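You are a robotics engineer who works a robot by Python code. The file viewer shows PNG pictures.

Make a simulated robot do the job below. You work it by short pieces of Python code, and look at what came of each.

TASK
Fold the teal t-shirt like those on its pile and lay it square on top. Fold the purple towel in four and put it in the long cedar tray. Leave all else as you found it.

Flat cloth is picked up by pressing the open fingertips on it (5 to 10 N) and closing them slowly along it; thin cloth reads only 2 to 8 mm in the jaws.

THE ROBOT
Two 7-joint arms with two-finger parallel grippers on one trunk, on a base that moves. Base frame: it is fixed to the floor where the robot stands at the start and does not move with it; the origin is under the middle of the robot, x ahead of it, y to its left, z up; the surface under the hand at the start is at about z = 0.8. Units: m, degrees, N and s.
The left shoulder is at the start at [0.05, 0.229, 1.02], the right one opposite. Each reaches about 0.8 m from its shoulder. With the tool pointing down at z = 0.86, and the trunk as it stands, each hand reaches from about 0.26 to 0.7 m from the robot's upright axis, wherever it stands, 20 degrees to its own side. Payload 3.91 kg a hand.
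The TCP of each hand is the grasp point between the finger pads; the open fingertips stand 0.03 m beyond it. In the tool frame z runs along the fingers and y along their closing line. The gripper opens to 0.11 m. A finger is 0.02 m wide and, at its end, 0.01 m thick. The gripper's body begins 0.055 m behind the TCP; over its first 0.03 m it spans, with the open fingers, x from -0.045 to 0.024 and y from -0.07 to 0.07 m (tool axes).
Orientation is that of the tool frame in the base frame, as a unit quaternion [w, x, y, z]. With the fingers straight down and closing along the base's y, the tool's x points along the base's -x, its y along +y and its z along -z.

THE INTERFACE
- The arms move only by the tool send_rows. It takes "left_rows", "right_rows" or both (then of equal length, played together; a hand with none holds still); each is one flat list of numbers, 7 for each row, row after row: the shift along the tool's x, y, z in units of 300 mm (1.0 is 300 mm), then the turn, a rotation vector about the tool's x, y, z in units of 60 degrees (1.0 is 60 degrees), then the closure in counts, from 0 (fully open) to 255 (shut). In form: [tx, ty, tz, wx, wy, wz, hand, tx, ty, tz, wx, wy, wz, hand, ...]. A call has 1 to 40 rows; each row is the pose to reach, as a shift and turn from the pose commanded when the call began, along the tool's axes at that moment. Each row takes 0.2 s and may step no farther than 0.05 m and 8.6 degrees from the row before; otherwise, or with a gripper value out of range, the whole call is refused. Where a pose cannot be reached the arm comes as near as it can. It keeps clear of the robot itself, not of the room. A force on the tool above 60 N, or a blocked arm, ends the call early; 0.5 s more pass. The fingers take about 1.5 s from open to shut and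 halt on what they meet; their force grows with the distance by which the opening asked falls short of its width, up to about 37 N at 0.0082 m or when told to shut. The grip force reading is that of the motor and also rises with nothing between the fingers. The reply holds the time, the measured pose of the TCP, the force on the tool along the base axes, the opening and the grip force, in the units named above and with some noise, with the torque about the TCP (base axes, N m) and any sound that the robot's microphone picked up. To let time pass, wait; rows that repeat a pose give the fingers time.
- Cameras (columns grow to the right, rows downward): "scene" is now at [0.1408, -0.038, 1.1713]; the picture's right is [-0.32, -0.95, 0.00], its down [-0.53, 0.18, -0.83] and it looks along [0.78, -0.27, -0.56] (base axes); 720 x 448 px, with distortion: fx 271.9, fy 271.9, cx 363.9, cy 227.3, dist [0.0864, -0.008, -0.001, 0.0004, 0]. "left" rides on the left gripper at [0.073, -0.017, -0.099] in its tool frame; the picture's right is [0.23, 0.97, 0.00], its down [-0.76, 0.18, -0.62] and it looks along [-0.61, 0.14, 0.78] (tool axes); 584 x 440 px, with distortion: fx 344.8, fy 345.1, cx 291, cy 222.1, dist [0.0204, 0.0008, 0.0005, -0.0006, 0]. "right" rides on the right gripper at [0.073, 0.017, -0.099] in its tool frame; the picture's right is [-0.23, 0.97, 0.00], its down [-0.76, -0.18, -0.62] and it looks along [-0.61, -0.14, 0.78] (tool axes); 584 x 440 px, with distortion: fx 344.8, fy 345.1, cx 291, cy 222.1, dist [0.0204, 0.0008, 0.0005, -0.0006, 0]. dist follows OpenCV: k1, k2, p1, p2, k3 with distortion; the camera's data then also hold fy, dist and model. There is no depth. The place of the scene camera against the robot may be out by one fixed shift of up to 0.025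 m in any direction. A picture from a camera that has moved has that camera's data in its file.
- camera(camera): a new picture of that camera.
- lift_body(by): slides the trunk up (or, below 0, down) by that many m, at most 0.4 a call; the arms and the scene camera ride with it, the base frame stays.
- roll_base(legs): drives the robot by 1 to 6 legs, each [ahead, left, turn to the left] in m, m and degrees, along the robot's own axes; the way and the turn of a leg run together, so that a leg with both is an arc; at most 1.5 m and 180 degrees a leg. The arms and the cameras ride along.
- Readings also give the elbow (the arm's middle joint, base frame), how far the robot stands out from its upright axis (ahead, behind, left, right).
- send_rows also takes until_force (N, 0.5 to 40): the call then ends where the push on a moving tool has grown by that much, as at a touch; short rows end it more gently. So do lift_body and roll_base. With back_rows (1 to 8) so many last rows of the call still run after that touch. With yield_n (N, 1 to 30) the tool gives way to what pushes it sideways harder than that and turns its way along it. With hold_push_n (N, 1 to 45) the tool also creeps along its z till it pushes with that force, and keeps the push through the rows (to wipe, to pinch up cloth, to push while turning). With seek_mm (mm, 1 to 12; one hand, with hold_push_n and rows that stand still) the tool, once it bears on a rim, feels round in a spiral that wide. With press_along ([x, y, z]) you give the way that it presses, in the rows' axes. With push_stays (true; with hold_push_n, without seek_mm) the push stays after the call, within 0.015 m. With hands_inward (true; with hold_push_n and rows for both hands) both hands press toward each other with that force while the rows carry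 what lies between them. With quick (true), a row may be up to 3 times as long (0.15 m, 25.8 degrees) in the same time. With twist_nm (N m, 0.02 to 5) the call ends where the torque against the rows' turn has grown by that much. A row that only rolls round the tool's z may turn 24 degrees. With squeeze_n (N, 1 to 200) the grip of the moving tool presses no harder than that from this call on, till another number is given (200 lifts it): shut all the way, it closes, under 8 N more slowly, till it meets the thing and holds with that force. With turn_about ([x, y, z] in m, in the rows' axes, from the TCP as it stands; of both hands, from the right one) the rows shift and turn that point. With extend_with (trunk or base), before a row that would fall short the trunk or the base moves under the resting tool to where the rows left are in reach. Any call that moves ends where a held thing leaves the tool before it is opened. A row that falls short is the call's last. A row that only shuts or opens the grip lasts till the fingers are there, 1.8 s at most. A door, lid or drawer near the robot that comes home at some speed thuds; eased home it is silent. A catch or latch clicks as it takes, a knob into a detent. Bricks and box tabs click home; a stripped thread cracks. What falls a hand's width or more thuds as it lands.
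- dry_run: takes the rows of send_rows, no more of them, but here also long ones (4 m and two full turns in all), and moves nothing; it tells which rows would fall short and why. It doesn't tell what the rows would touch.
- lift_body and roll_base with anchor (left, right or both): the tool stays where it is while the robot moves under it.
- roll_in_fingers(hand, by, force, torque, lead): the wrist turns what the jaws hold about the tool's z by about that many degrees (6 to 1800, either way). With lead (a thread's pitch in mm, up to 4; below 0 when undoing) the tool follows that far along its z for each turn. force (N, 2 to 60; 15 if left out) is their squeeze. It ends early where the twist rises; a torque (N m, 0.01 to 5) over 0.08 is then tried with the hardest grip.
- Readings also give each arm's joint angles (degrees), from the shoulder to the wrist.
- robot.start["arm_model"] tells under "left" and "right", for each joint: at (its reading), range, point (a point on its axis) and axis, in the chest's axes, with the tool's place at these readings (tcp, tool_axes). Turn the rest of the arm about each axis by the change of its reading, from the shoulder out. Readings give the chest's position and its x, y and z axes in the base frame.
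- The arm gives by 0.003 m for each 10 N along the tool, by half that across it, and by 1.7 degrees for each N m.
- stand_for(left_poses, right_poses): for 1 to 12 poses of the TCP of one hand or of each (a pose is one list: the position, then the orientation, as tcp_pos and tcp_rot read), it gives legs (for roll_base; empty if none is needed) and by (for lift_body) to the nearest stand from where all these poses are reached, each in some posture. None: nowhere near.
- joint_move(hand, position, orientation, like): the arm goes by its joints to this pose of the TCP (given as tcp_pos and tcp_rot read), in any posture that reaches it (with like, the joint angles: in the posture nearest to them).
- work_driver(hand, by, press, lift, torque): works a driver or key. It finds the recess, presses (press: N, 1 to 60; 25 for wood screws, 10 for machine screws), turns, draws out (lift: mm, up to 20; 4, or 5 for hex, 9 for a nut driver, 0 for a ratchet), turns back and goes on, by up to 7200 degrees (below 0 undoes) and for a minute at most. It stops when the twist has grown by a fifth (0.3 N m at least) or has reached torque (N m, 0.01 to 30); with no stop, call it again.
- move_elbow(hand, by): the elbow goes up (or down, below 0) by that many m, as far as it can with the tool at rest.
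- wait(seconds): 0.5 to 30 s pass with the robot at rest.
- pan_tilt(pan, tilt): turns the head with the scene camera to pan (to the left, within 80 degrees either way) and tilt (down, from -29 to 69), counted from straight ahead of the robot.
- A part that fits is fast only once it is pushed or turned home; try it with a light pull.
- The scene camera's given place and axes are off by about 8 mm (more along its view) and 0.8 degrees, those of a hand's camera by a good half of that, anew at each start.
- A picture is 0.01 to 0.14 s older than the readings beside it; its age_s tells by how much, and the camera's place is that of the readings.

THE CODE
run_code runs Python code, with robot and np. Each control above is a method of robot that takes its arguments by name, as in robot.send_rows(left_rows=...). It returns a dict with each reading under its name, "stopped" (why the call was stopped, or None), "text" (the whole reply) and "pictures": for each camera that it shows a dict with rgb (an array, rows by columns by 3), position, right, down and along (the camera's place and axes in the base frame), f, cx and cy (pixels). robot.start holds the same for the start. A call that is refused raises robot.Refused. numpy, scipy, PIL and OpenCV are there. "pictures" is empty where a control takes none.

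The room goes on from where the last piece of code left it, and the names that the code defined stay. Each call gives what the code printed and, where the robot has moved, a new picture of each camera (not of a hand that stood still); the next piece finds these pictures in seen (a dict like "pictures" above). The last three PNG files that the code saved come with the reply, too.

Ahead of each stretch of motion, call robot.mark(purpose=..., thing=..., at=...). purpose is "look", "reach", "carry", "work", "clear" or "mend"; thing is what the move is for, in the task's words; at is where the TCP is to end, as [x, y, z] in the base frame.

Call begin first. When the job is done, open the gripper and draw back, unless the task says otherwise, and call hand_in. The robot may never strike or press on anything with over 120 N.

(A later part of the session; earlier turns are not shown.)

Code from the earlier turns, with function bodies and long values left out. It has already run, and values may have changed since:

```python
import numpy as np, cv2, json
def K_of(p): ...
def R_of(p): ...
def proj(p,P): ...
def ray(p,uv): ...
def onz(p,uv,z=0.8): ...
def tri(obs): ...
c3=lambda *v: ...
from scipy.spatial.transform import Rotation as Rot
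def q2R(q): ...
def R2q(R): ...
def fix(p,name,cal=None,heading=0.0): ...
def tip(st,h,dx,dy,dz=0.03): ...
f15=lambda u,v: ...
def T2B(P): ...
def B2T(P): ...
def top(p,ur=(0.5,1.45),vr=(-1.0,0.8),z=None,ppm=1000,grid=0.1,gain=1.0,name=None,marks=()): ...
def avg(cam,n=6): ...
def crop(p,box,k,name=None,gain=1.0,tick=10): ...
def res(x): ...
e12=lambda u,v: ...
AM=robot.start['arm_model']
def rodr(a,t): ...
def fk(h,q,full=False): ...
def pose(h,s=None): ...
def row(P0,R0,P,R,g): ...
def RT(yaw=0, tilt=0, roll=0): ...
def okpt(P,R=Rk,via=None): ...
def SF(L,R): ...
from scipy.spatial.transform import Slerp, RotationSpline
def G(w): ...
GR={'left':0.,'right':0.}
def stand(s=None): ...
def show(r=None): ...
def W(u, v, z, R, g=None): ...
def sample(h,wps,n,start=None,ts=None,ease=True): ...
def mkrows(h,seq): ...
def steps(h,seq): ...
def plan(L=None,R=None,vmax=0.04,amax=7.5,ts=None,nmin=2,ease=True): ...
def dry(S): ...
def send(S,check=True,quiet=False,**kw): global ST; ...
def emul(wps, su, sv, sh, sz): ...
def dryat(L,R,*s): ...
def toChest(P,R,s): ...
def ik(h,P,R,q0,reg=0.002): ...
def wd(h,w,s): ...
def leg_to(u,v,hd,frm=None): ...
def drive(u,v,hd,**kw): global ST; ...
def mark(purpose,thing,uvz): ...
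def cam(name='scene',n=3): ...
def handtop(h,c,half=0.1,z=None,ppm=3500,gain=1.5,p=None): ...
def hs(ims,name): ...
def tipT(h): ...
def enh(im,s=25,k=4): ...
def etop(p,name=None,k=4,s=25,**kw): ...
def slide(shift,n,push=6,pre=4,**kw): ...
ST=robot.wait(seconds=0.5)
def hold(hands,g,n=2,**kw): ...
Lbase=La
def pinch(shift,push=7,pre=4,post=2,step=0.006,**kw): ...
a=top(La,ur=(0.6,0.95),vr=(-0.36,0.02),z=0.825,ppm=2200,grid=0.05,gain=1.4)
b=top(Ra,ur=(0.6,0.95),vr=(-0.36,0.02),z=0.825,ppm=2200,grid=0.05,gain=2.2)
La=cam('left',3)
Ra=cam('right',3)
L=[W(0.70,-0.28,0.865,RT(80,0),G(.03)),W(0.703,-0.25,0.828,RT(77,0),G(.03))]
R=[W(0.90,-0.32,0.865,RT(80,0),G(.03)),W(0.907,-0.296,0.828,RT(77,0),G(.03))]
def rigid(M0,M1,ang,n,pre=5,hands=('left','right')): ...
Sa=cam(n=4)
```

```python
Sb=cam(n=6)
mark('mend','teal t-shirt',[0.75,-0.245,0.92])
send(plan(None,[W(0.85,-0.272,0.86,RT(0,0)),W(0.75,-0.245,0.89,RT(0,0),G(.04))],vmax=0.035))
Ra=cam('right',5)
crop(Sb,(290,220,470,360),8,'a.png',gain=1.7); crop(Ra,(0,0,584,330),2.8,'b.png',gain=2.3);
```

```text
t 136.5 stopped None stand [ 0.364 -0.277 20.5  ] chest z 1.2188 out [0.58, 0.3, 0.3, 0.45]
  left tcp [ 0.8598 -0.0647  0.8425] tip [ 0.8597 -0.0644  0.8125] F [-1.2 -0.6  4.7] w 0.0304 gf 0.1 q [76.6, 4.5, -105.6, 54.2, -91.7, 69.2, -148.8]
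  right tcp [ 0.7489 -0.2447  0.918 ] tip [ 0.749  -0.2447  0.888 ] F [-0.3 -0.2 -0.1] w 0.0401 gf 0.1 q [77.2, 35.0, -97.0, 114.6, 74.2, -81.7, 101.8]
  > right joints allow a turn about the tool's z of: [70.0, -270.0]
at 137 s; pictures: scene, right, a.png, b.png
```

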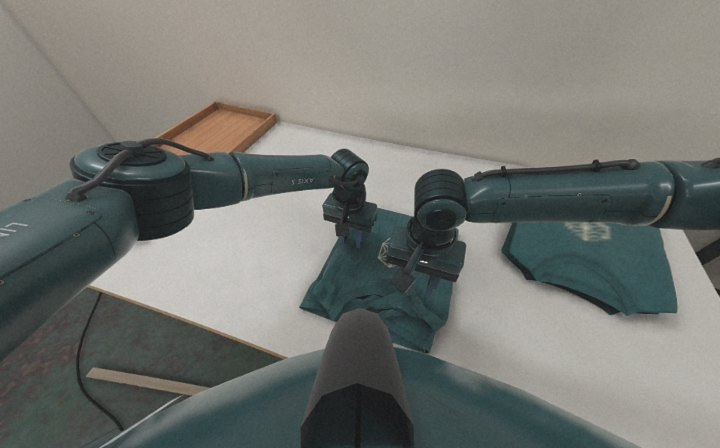

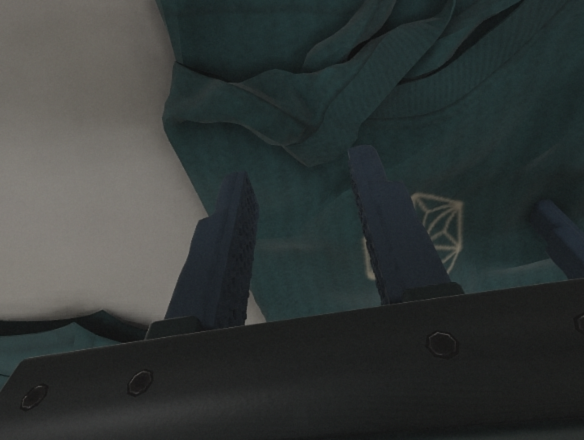

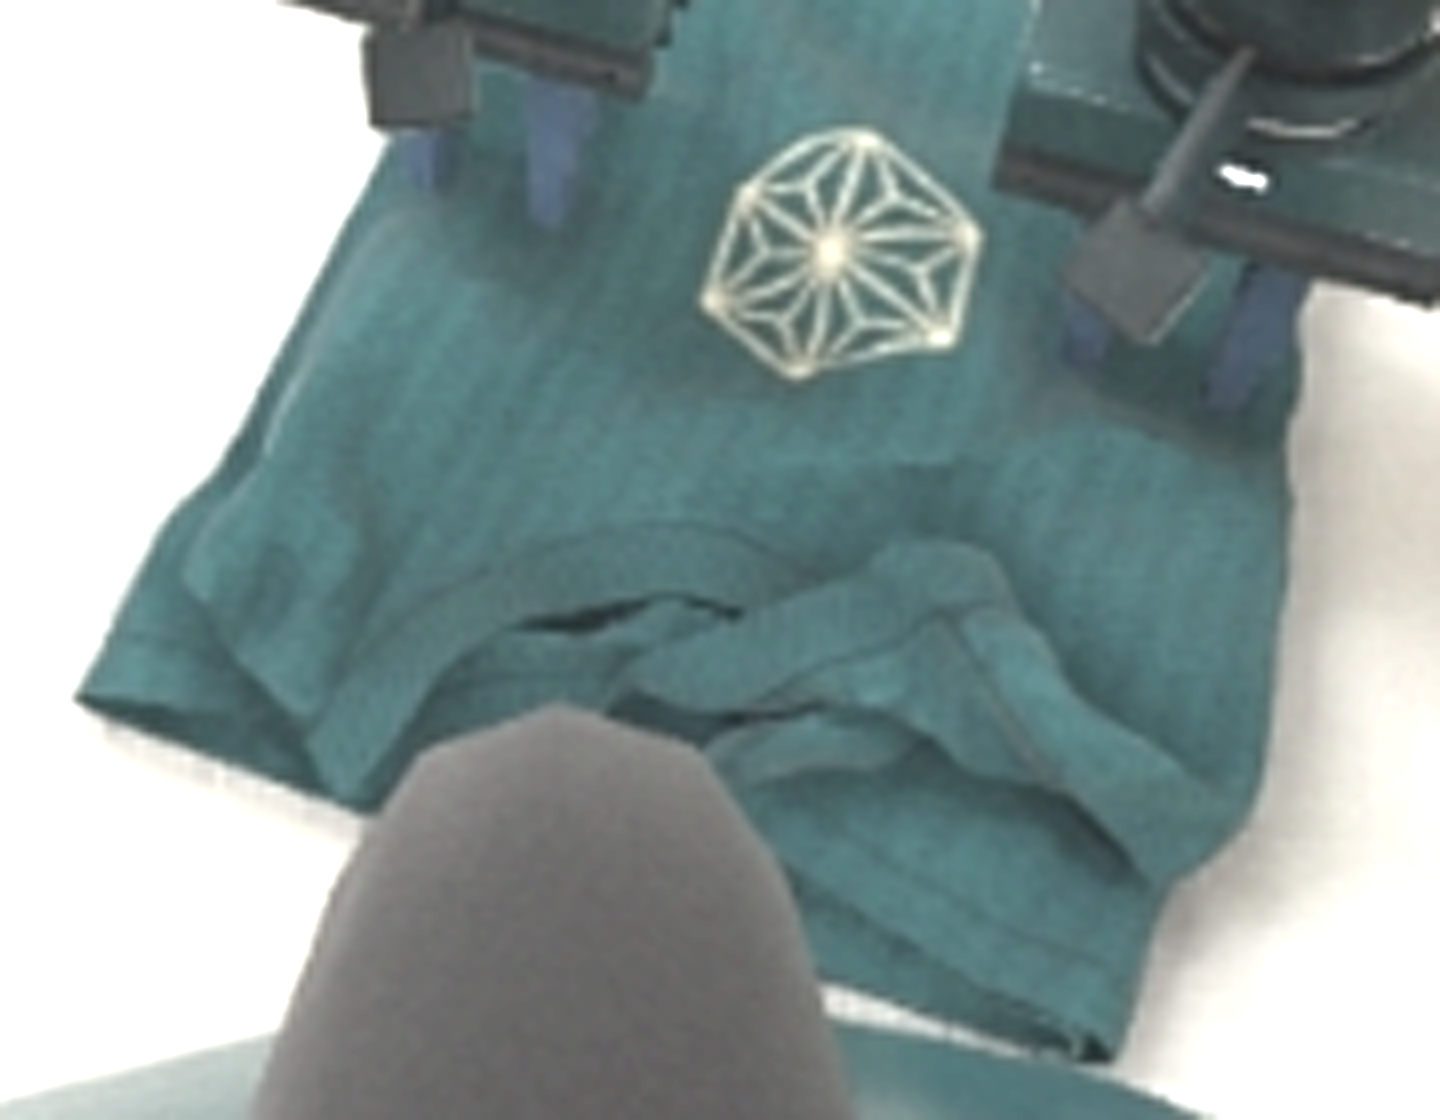

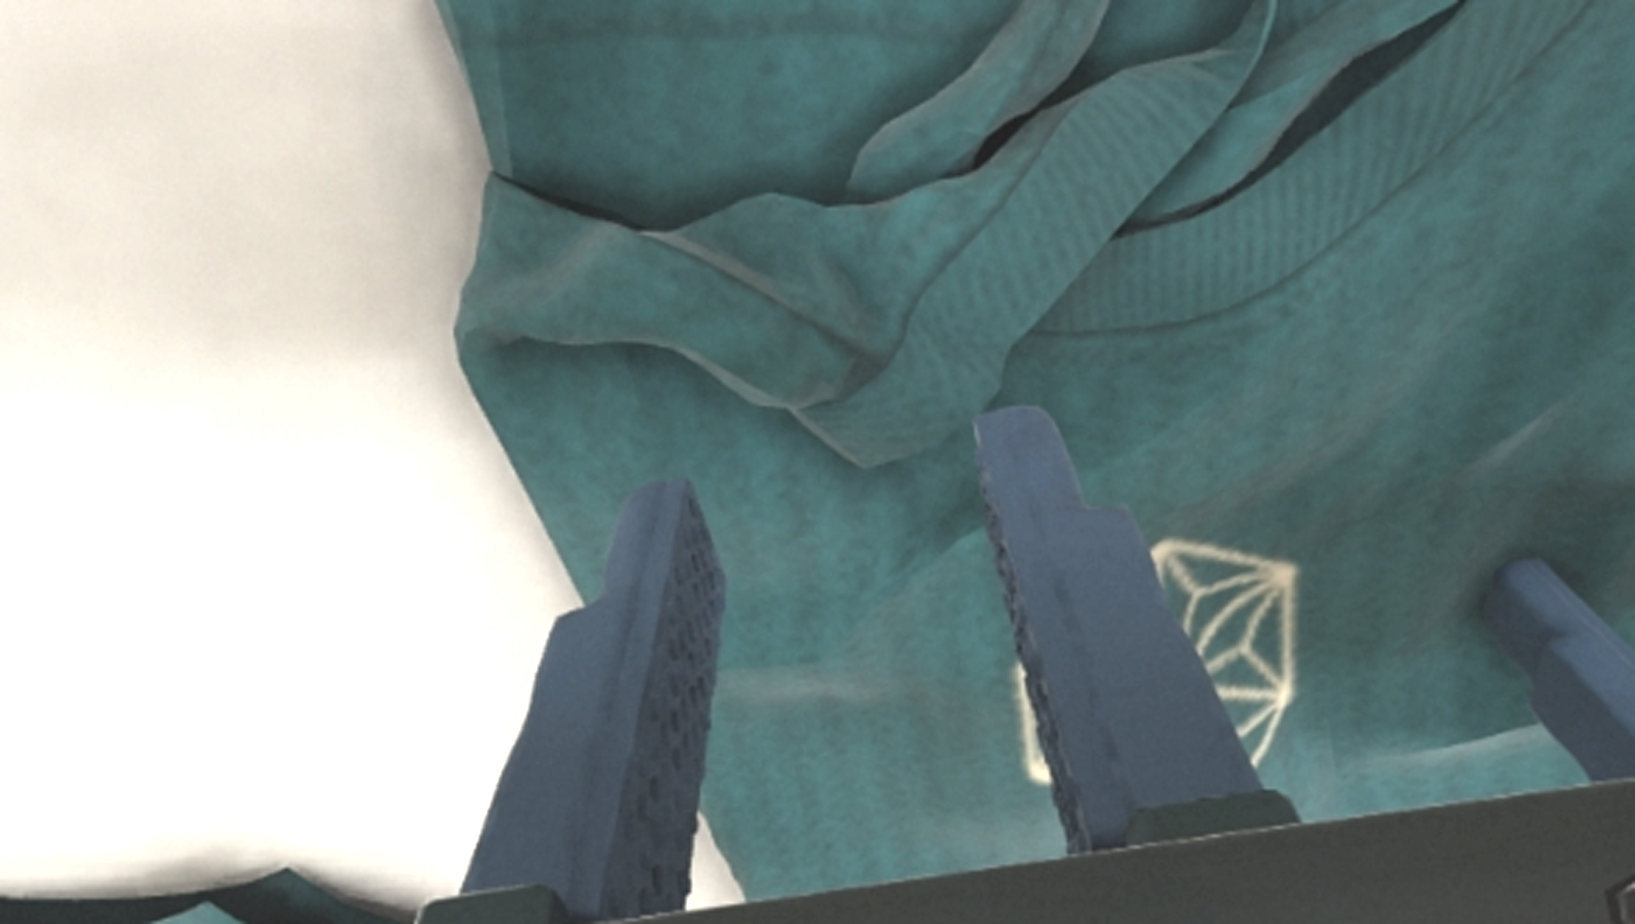

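```python
e8=lambda u,v:(np.array([u,v])+.5)/8-.5+[290,220]; h28=lambda u,v:(np.array([u,v])+.5)/2.8-.5
for a,b in [((713,302),(1292,570)),((798,375),(1170,543)),((985,550),(865,467)),((1155,885),(493,172))]:
    X,e=tri([(Sb,e8(*a)),(Ra,h28(*b))]); print(B2T(X).round(3),e)
mark('mend','teal t-shirt',[0.63,-0.26,0.89])
R=[W(0.805,-0.252,0.865,RT(0,0),G(.03)),W(0.803,-0.252,0.829,RT(0,0)),W(0.72,-0.256,0.825,RT(0,0)),W(0.635,-0.262,0.82,RT(0,0)),W(0.63,-0.262,0.87,RT(0,0))]
send(plan(None,R,vmax=0.022,ts=np.array([1.2,2,3.6,5.2,6.2]),ease=False))
Sa=cam(n=4); Ra=cam('right',3)
crop(Sa,(290,220,470,360),8,'a.png',gain=1.7); crop(Ra,(0,0,584,330),2.8,'b.png',gain=2.3);
```

```text
[ 0.835 -0.149  0.815] [0.0018, 0.0018]
[ 0.812 -0.181  0.827] [0.0016, 0.0016]
[ 0.746 -0.241  0.879] [0.0015, 0.0015]
[ 0.705 -0.298  0.824] [0.0008, 0.0008]
t 141.1 stopped None stand [ 0.364 -0.277 20.5  ] chest z 1.2186 out [0.58, 0.3, 0.3, 0.43]
  left tcp [ 0.8599 -0.0647  0.8424] tip [ 0.8598 -0.0644  0.8124] F [-0.9 -0.6  4.8] w 0.0304 gf 0.2 q [76.6, 4.5, -105.6, 54.2, -91.7, 69.2, -148.8]
  right tcp [ 0.6302 -0.262   0.9004] tip [ 0.6301 -0.2619  0.8704] F [-0.2 -0.1 -0.4] w 0.0303 gf 0.1 q [69.4, 31.0, -100.7, 131.8, 62.7, -86.3, 123.8]
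  > right joints allow a turn about the tool's z of: [70.0, -320.0]
at 141 s; pictures: scene, right, a.png, b.png
```

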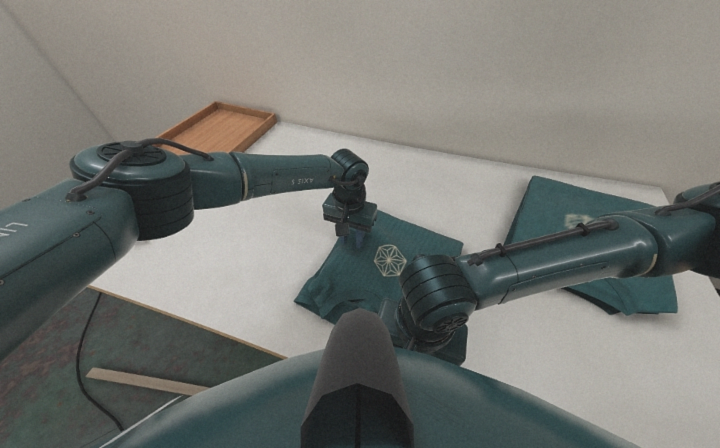

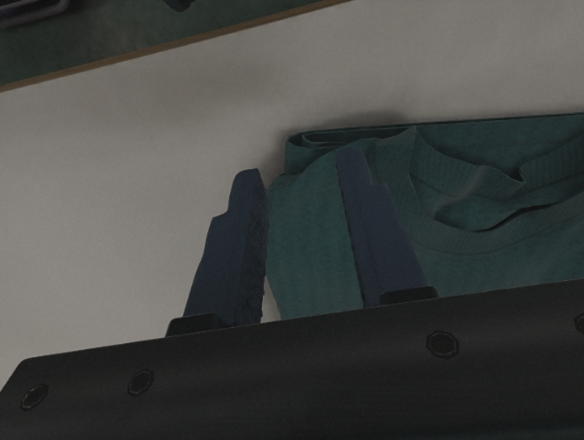

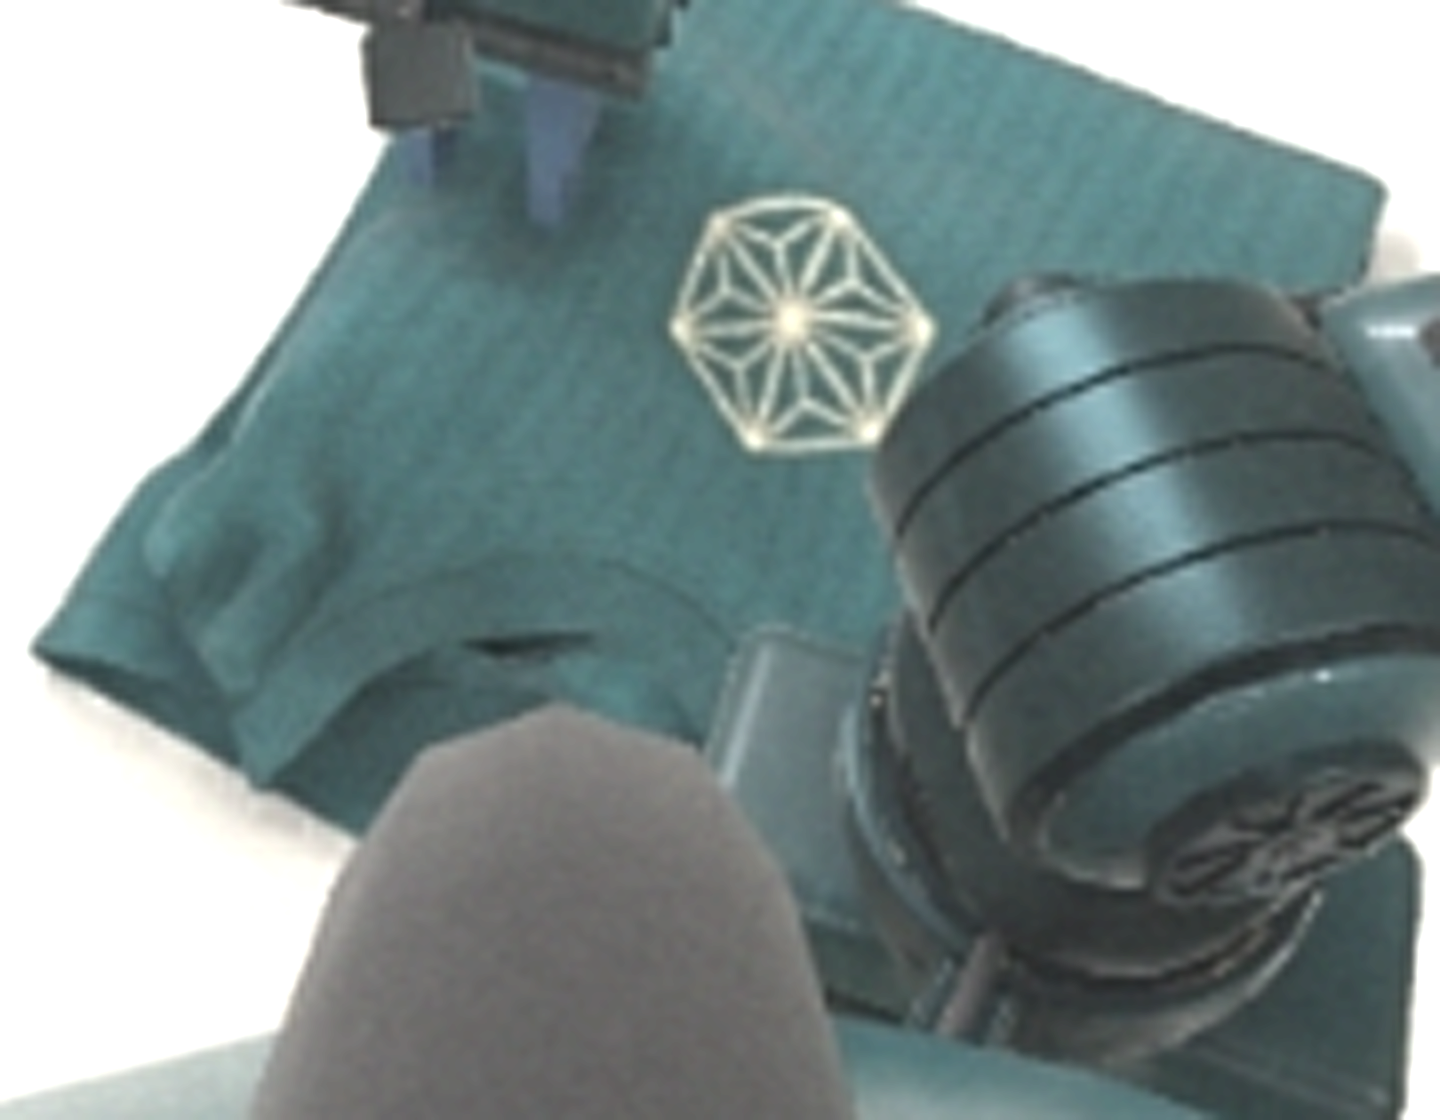

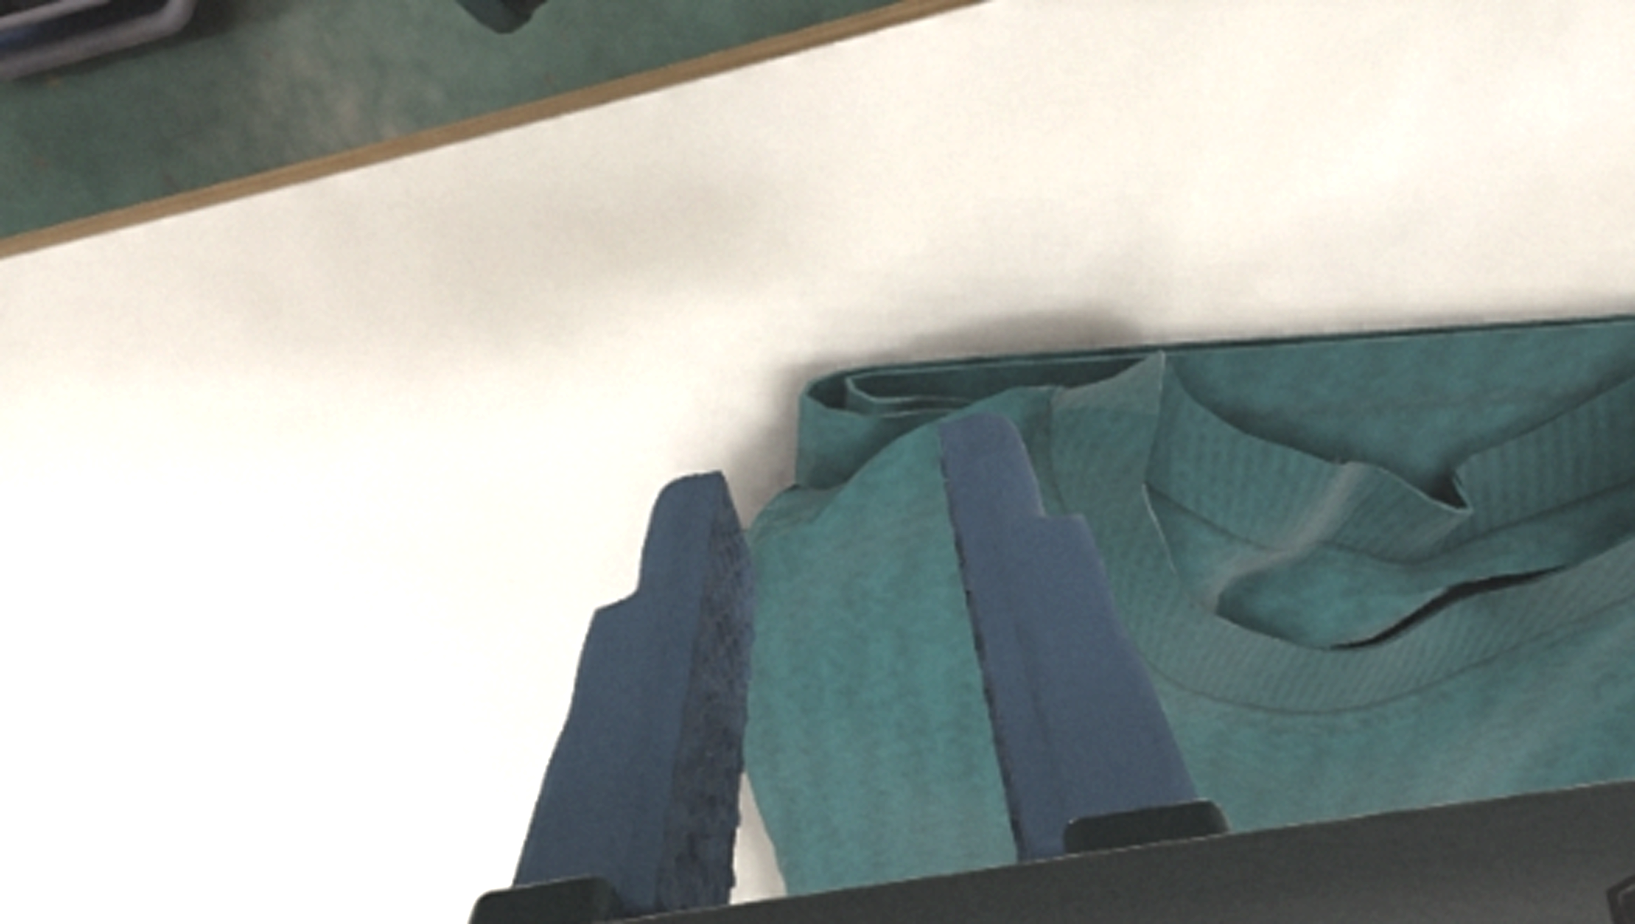

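```python
def chain(h,wps,s,q0=None,nsub=4,verbose=False):
    q=np.array(q0 if q0 is not None else ST[h+'_joint angles']); out=[]
    Pp,Rp=fk(h,q)
    for w in wps:
        P,R=toChest(w[0],w[1],s); sl=Slerp([0,1],Rot.from_matrix([Rp,R]))
        for k in range(1,nsub+1):
            q,ep,er=ik(h,Pp+(P-Pp)*k/nsub,sl(k/nsub).as_matrix(),q,reg=0.01)
        Pp,Rp=P,R; out.append((q.round(0).astype(int).tolist(),round(ep,1),round(er,1)))
    return out
for z in (1.218,1.12):
  for su in (0.12,0.06):
    s=(su,-0.17,0,z)
    for rl in (90,-90):
        Lw=[W(0.62,-0.07,0.86,RT(0,10),100),W(0.55,-0.07,0.87,RT(0,50,rl/2)),W(0.50,-0.07,0.80,RT(0,88,rl)),W(0.572,-0.07,0.80,RT(0,88,rl))]
        Rw=[W(0.62,-0.27,0.86,RT(0,10),100),W(0.55,-0.27,0.87,RT(0,50,rl/2)),W(0.50,-0.27,0.80,RT(0,88,rl)),W(0.572,-0.27,0.80,RT(0,88,rl))]
        print(s,rl,'\n L',chain('left',Lw,s)[-2:],'\n R',chain('right',Rw,s)[-2:])
```

```text
(0.12, -0.17, 0, 1.218) 90 
 L [([67, -5, -146, 100, -163, 114, -116], np.float64(26.3), np.float64(23.4)), ([70, -5, -146, 91, -163, 108, -118], np.float64(23.2), np.float64(22.3))] 
 R [([-30, 1, -25, 107, -90, -23, 171], np.float64(14.4), np.float64(13.3)), ([-20, -5, -18, 98, -90, -16, 171], np.float64(11.1), np.float64(10.5))]
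(0.12, -0.17, 0, 1.218) -90 
 L [([67, -5, -146, 100, -163, 114, 64], np.float64(26.3), np.float64(23.4)), ([70, -5, -146, 91, -163, 108, 62], np.float64(23.2), np.float64(22.3))] 
 R [([50, 13, -140, 94, -36, -114, 45], np.float64(0.0), np.float64(0.0)), ([55, 14, -137, 88, -32, -103, 48], np.float64(0.0), np.float64(0.0))]
(0.06, -0.17, 0, 1.218) 90 
 L [([69, -5, -146, 92, -163, 110, -118], np.float64(23.7), np.float64(22.3)), ([72, -4, -146, 82, -163, 97, -122], np.float64(21.0), np.float64(22.1))] 
 R [([-22, -4, -19, 100, -90, -17, 171], np.float64(11.5), np.float64(10.8)), ([-10, -8, -14, 89, -90, -13, 171], np.float64(9.8), np.float64(9.2))]
(0.06, -0.17, 0, 1.218) -90 
 L [([69, -5, -146, 92, -163, 110, 62], np.float64(23.7), np.float64(22.3)), ([72, -4, -146, 82, -163, 97, 58], np.float64(21.0), np.float64(22.1))] 
 R [([59, 8, -146, 89, -23, -109, 54], np.float64(0.0), np.float64(0.0)), ([62, 8, -144, 80, -21, -96, 56], np.float64(0.0), np.float64(0.0))]
(0.12, -0.17, 0, 1.12) 90 
 L [([85, -3, -146, 122, -163, 114, -115], np.float64(27.2), np.float64(18.2)), ([85, -3, -146, 111, -163, 114, -117], np.float64(19.2), np.float64(14.7))] 
 R [([-30, 8, -32, 119, -90, -32, 171], np.float64(4.3), np.float64(3.6)), ([-21, -1, -24, 110, -90, -22, 171], np.float64(0.6), np.float64(0.6))]
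(0.12, -0.17, 0, 1.12) -90 
 L [([85, -3, -146, 122, -163, 114, 65], np.float64(27.2), np.float64(18.2)), ([85, -3, -146, 111, -163, 114, 63], np.float64(19.2), np.float64(14.7))] 
 R [([54, 25, -129, 116, -46, -114, 26], np.float64(0.0), np.float64(0.0)), ([59, 26, -124, 110, -39, -103, 30], np.float64(0.0), np.float64(0.0))]
(0.06, -0.17, 0, 1.12) 90 
 L [([85, -3, -146, 113, -163, 114, -117], np.float64(19.4), np.float64(14.8)), ([87, -2, -146, 102, -163, 103, -120], np.float64(18.0), np.float64(15.4))] 
 R [([-23, 1, -25, 112, -90, -24, 171], np.float64(1.1), np.float64(1.0)), ([-11, -4, -21, 102, -84, -20, 166], np.float64(0.0), np.float64(0.0))]
(0.06, -0.17, 0, 1.12) -90 
 L [([85, -3, -146, 113, -163, 114, 63], np.float64(19.4), np.float64(14.8)), ([87, -2, -146, 102, -163, 103, 60], np.float64(18.0), np.float64(15.4))] 
 R [([71, 14, -142, 111, -23, -114, 45], np.float64(0.0), np.float64(0.0)), ([75, 15, -139, 102, -20, -101, 47], np.float64(0.0), np.float64(0.0))]
at 141 s; pictures: none, as the robot has not moved
```

```python
rng=np.random.default_rng(0)
def ikj(h,P,R,q0,it=40):
    lo,hi=np.array(AM[h]['range']).T; q=np.clip(np.array(q0,float),lo+2,hi-2)
    for i in range(it):
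        p,r,pts,ax=fk(h,q,True)
        e=np.r_[P-p,0.2*Rot.from_matrix(R@r.T).as_rotvec()]
        if np.linalg.norm(e)<3e-4: return q,True
        J=np.r_[np.cross(ax,p-pts).T,0.2*ax.T]
        dq=J.T@np.linalg.solve(J@J.T+1e-4*np.eye(6),e)
        bl=((q<=lo+2.01)&(dq<0))|((q>=hi-2.01)&(dq>0))
        if bl.any():
            J[:,bl]=0; dq=J.T@np.linalg.solve(J@J.T+1e-4*np.eye(6),e)
        dq=np.degrees(dq); dq*=min(1,25/(np.abs(dq).max()+1e-9)); q=np.clip(q+dq,lo+2,hi-2)
    return q,False
def sols(h,w,s,n=60):
    P,R=toChest(w[0],w[1],s); lo,hi=np.array(AM[h]['range']).T; o=[]
    for i in range(n):
        q,ok=ikj(h,P,R,lo+(hi-lo)*rng.random(7))
        if ok: o.append(q)
    return o
def brief(h,w,s,n=80):
    o=sols(h,w,s,n); out=[]
    for sg in (1,-1):
        z=sorted([q for q in o if q[5]*sg>0 and q[2]<30],key=lambda q:q[2])
        if z: out.append([z[i].round().astype(int).tolist() for i in sorted({0,len(z)//2,len(z)-1})])
    return out
sP=(0.42,-0.35,-10,1.2); s1_=(0.08,-0.17,0,1.2)
for h,rl,v1,k3,k4 in (('left',90,-0.07,(1.20,-0.503),(0.925,-0.455)),('left',-90,-0.07,(1.20,-0.503),(0.925,-0.455)),('right',-90,-0.27,(1.165,-0.70),(0.89,-0.652))):
    print(h,rl)
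    for nm,w,s in [('K1',W(0.575,v1,0.80,RT(0,88,rl)),s1_),('K3',W(*k3,1.17,RT(-10,85,rl)),sP),('K4',W(*k4,0.84,RT(-10,58,rl)),sP)]:
        print(' ',nm,wd(h,w,s)); [print('    ',b) for b in brief(h,w,s)]
```

```text
left 90
  K1 0.47
     [[51, 21, -121, 87, 138, 91, -141], [-10, 1, -26, 87, 67, 28, -157], [-15, -21, -1, 87, -14, 16, -97]]
     [[58, 16, -133, 87, -32, -96, 46], [11, 22, -63, 87, -78, -58, 19], [-14, -14, -8, 87, -160, -16, 55]]
  K3 0.58
     [[109, -13, -145, 45, -140, 39, -153], [72, -9, -47, 45, 158, 45, 152], [65, -21, -15, 45, 137, 37, 134]]
     [[109, -13, -145, 45, 40, -39, 27], [80, -5, -69, 45, -8, -47, -16], [65, -21, -15, 45, -43, -37, -46]]
  K4 0.444
     [[90, -7, -140, 94, -154, 74, -131], [11, -4, -45, 94, 143, 64, 140], [-2, -21, -27, 94, 133, 49, 121]]
     [[94, -12, -144, 94, 30, -72, 54], [48, 13, -89, 94, -10, -82, 1], [-2, -21, -27, 94, -46, -49, -59]]
left -90
  K1 0.47
     [[54, 19, -126, 87, 142, 93, 41], [1, 16, -46, 87, 91, 45, 17], [-15, -21, -1, 87, -14, 16, 83]]
     [[64, 10, -142, 87, -23, -100, -127], [-1, 13, -43, 87, -92, -43, -163], [-14, -14, -8, 87, -161, -16, -124]]
  K3 0.58
     [[109, -13, -145, 45, -140, 39, 27], [98, -5, -112, 45, -161, 46, 9], [66, -19, -21, 45, 141, 39, -43]]
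     [[109, -13, -145, 45, 40, -39, -153], [84, -3, -79, 45, -2, -48, 170], [65, -21, -15, 45, -43, -37, 134]]
  K4 0.444
     [[93, -10, -143, 94, -151, 72, 53], [82, 1, -129, 95, -162, 79, 37], [-1, -20, -28, 94, 134, 51, -57]]
     [[94, -12, -145, 94, 30, -71, -125], [16, 1, -51, 94, -34, -68, 147], [-2, -21, -27, 94, -47, -49, 121]]
right -90
  K1 0.47
     [[65, 9, -145, 87, 160, 101, -125], [-10, 1, -25, 87, 66, 27, -156], [-15, -21, -1, 87, -14, 16, -97]]
     [[65, 9, -144, 87, -21, -101, 54], [2, 17, -49, 87, -87, -47, 17], [-14, -14, -8, 87, -162, -16, 57]]
  K3 0.526
     [[116, 19, -145, 69, 7, -33, 45], [66, 24, -47, 69, 3, -39, -41], [60, -20, 29, 69, -6, -38, -120]]
  K4 0.37
     [[87, 41, -139, 113, -7, -65, 38], [-6, 8, -8, 113, -5, -49, -76], [-4, -21, 13, 113, 3, -49, -116]]
at 141 s; pictures: none, as the robot has not moved
```

```python
print(B2T(onz(Ra,[h28(500,20),h28(180,20),h28(10,70)],0.0)).round(2))
for nm,s in [('a',(0.10,-0.17))]:
    print(SF([([0.58,-0.07,0.8],RT(0,88,90)),([0.45,-0.07,0.8],RT(0,88,90))],[([0.58,-0.27,0.8],RT(0,88,-90)),([0.45,-0.27,0.8],RT(0,88,-90))]))
    print(SF([([0.38,-0.17,0.8],RT(0,88,90)),([0.3,-0.17,0.8],RT(0,88,90))],[([0.38,-0.37,0.8],RT(0,88,-90)),([0.3,-0.37,0.8],RT(0,88,-90))]))
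hs([top(Lbase,ur=(-0.7,0.6),vr=(-0.8,1.0),z=0,ppm=450,gain=1.6),top(La,ur=(-0.7,0.6),vr=(-0.8,1.0),z=0,ppm=450,gain=1.6)],'a.png')
```

```text
[[ 0.61 -0.55  0.  ]
 [ 0.55 -0.82  0.  ]
 [ 0.55 -0.99  0.  ]]
(array([ 0.083, -0.383]), np.float64(20.5), -0.1)
(array([-0.084, -0.365]), np.float64(20.5), -0.1)
at 141 s; pictures: scene, a.png
```

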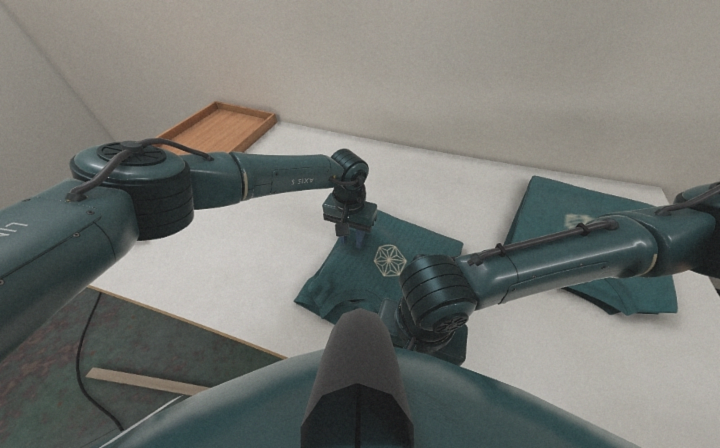

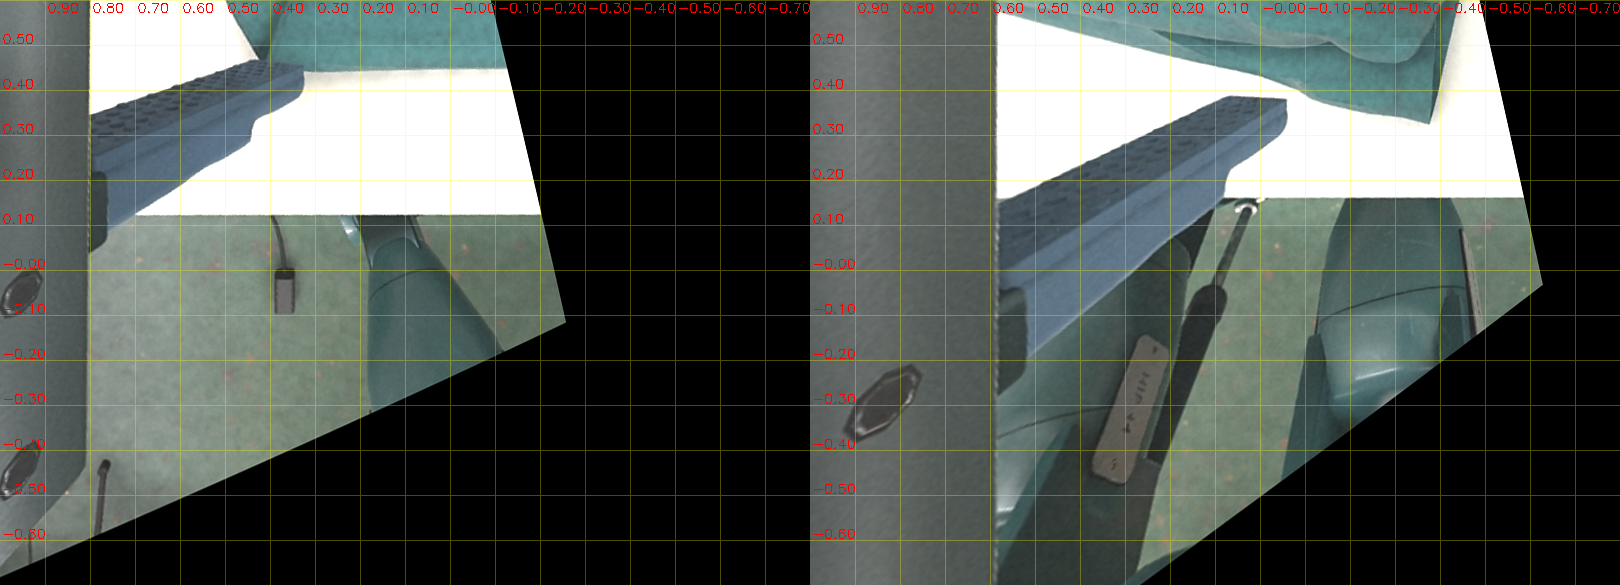

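```python
mark('clear','teal t-shirt',[0.62,-0.06,0.92])
send(plan([W(0.85,-0.03,0.89,RT(10,10),G(.03))],[W(0.76,-0.36,0.89,RT(10,10),G(.03))],vmax=0.04),quiet=True)
drive(0.10,-0.17,0)
Sa=cam(n=5)
top(Sa,name='a.png',vr=(-0.8,0.2),ur=(0.55,1.3),gain=1.4,ppm=1500,grid=0.05,z=0.812);
```

```text
t 145.8 stopped None stand [ 0.101 -0.162  0.   ] chest z 1.2181 out [0.57, 0.3, 0.38, 0.55]
  left tcp [ 0.6366 -0.102   0.9171] tip [ 0.6418 -0.103   0.8876] F [ 0.2 -0.   0.5] w 0.0304 gf 0.1 q [86.1, 19.1, -105.5, 79.8, -99.1, 66.7, -126.0]
  right tcp [ 0.4366 -0.3778  0.9192] tip [ 0.4417 -0.3789  0.8897] F [-0.4 -0.1  0.3] w 0.0303 gf 0.0 q [79.4, 59.1, -104.6, 133.3, 59.1, -76.9, 90.3]
at 146 s; pictures: scene, right, left, a.png
```

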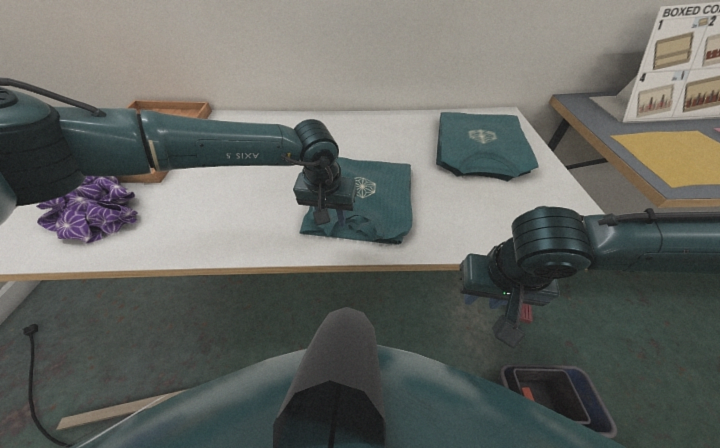

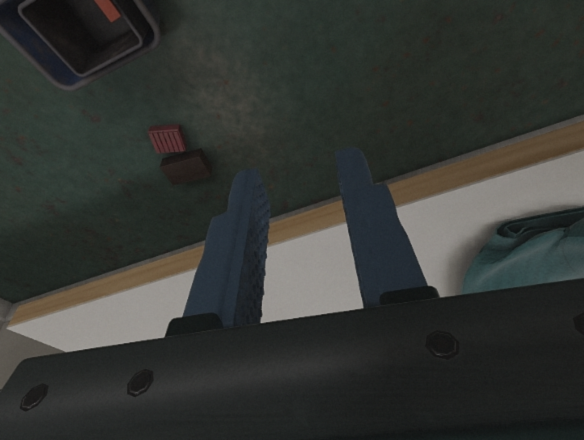

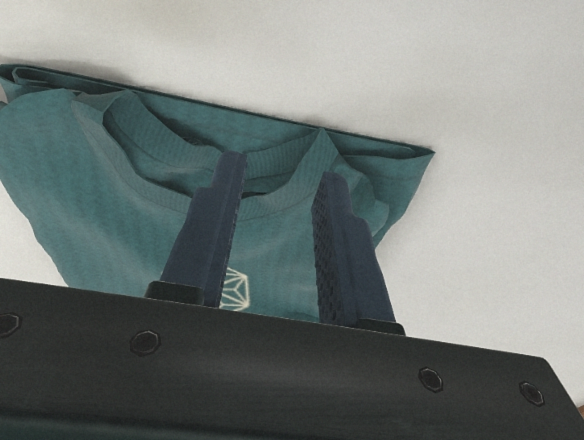

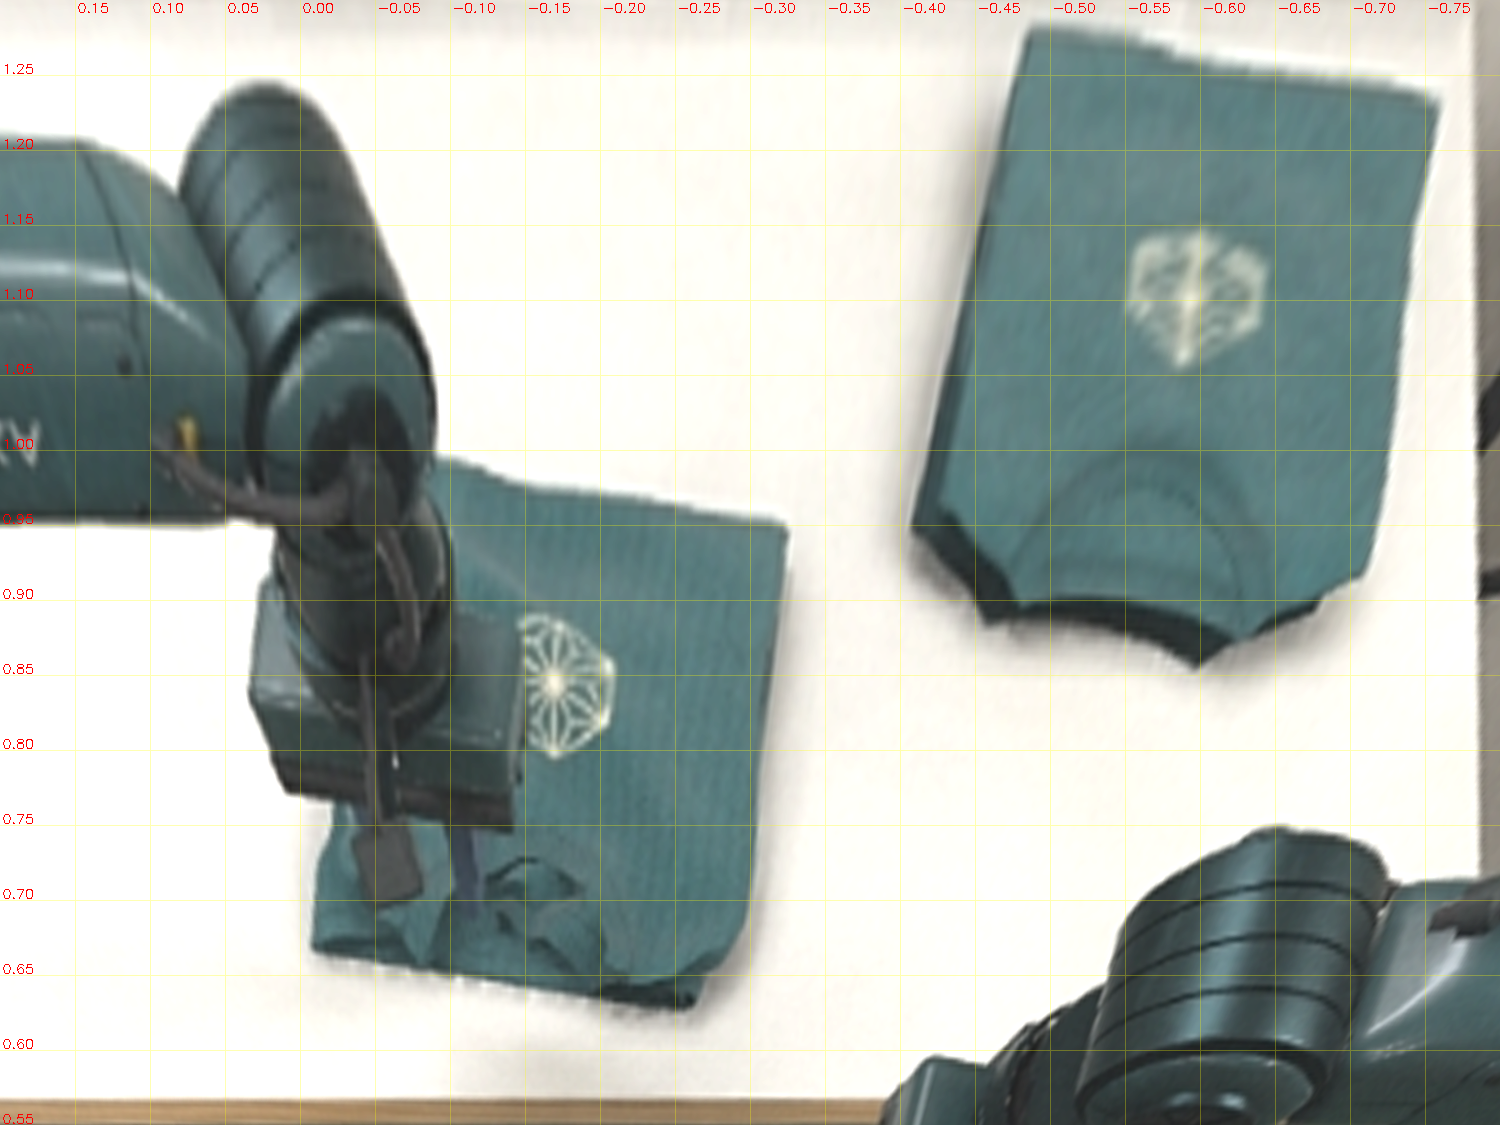

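```python
mark('reach','teal t-shirt',[0.72,-0.259,0.85])
L=[W(0.735,-0.065,0.865,RT(-8.5,18)),W(0.752,-0.061,0.83,RT(-8.5,18))]
R=[W(0.68,-0.27,0.875,RT(-8.5,18)),W(0.723,-0.259,0.83,RT(-8.5,18))]
send(plan(L,R,vmax=0.04,ts=np.array([.75,1])),quiet=True)
mark('work','teal t-shirt',[0.61,-0.265,0.845])
send(rigid((0.7425,-0.16),(0.62,-0.165),8.5,9,pre=6),hold_push_n=4.5)
mark('clear','teal t-shirt',[0.46,-0.27,0.92])
L=[W(0.615,-0.06,0.87,RT(0,22)),W(0.50,-0.03,0.93,RT(0,25),G(.06))]
R=[W(0.615,-0.265,0.87,RT(0,25,-5)),W(0.50,-0.28,0.89,RT(0,50,-45),G(.06))]
send(plan(L,R,vmax=0.04,ts=np.array([.3,1])))
Sa=cam(n=5)
top(Sa,name='a.png',vr=(-0.5,0.2),ur=(0.45,1.0),gain=1.4,ppm=1800,grid=0.05,z=0.805);
```

```text
t 152.6 stopped None stand [ 0.1   -0.162  0.   ] chest z 1.2174 out [0.54, 0.3, 0.41, 0.41]
  left tcp [ 0.6154 -0.067   0.8416] tip [ 0.6252 -0.0671  0.8132] F [ 3.8  0.1 16.2] w 0.0304 gf 0.0 q [79.0, 24.4, -111.4, 87.8, -120.5, 58.0, -102.5]
  right tcp [ 0.6147 -0.2664  0.8411] tip [ 0.6243 -0.2665  0.8127] F [ 2.   0.3 10.7] w 0.0303 gf 0.1 q [71.8, 26.3, -101.0, 87.7, 54.6, -64.3, 73.0]
  > left joints allow a turn about the tool's z of: [80.0, -310.0]
  > right joints allow a turn about the tool's z of: [150.0, -260.0]
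t 156.6 stopped None stand [ 0.1   -0.162  0.   ] chest z 1.2191 out [0.42, 0.3, 0.49, 0.45]
  left tcp [ 0.4872 -0.0297  0.9508] tip [ 0.4993 -0.0297  0.9233] F [-0.1  0.1  0.4] w 0.0587 gf 0.1 q [89.7, 42.0, -110.8, 130.5, -128.6, 76.1, -82.9]
  right tcp [ 0.4767 -0.2811  0.9053] tip [ 0.4993 -0.281   0.8856] F [-1.5  0.1  1.2] w 0.0607 gf 0.0 q [77.7, 32.2, -124.6, 131.7, 7.2, -90.0, 74.3]
  > left joints allow a turn about the tool's z of: [110.0, -300.0]
  > right joints allow a turn about the tool's z of: [180.0, -270.0]
at 157 s; pictures: scene, right, left, a.png
```

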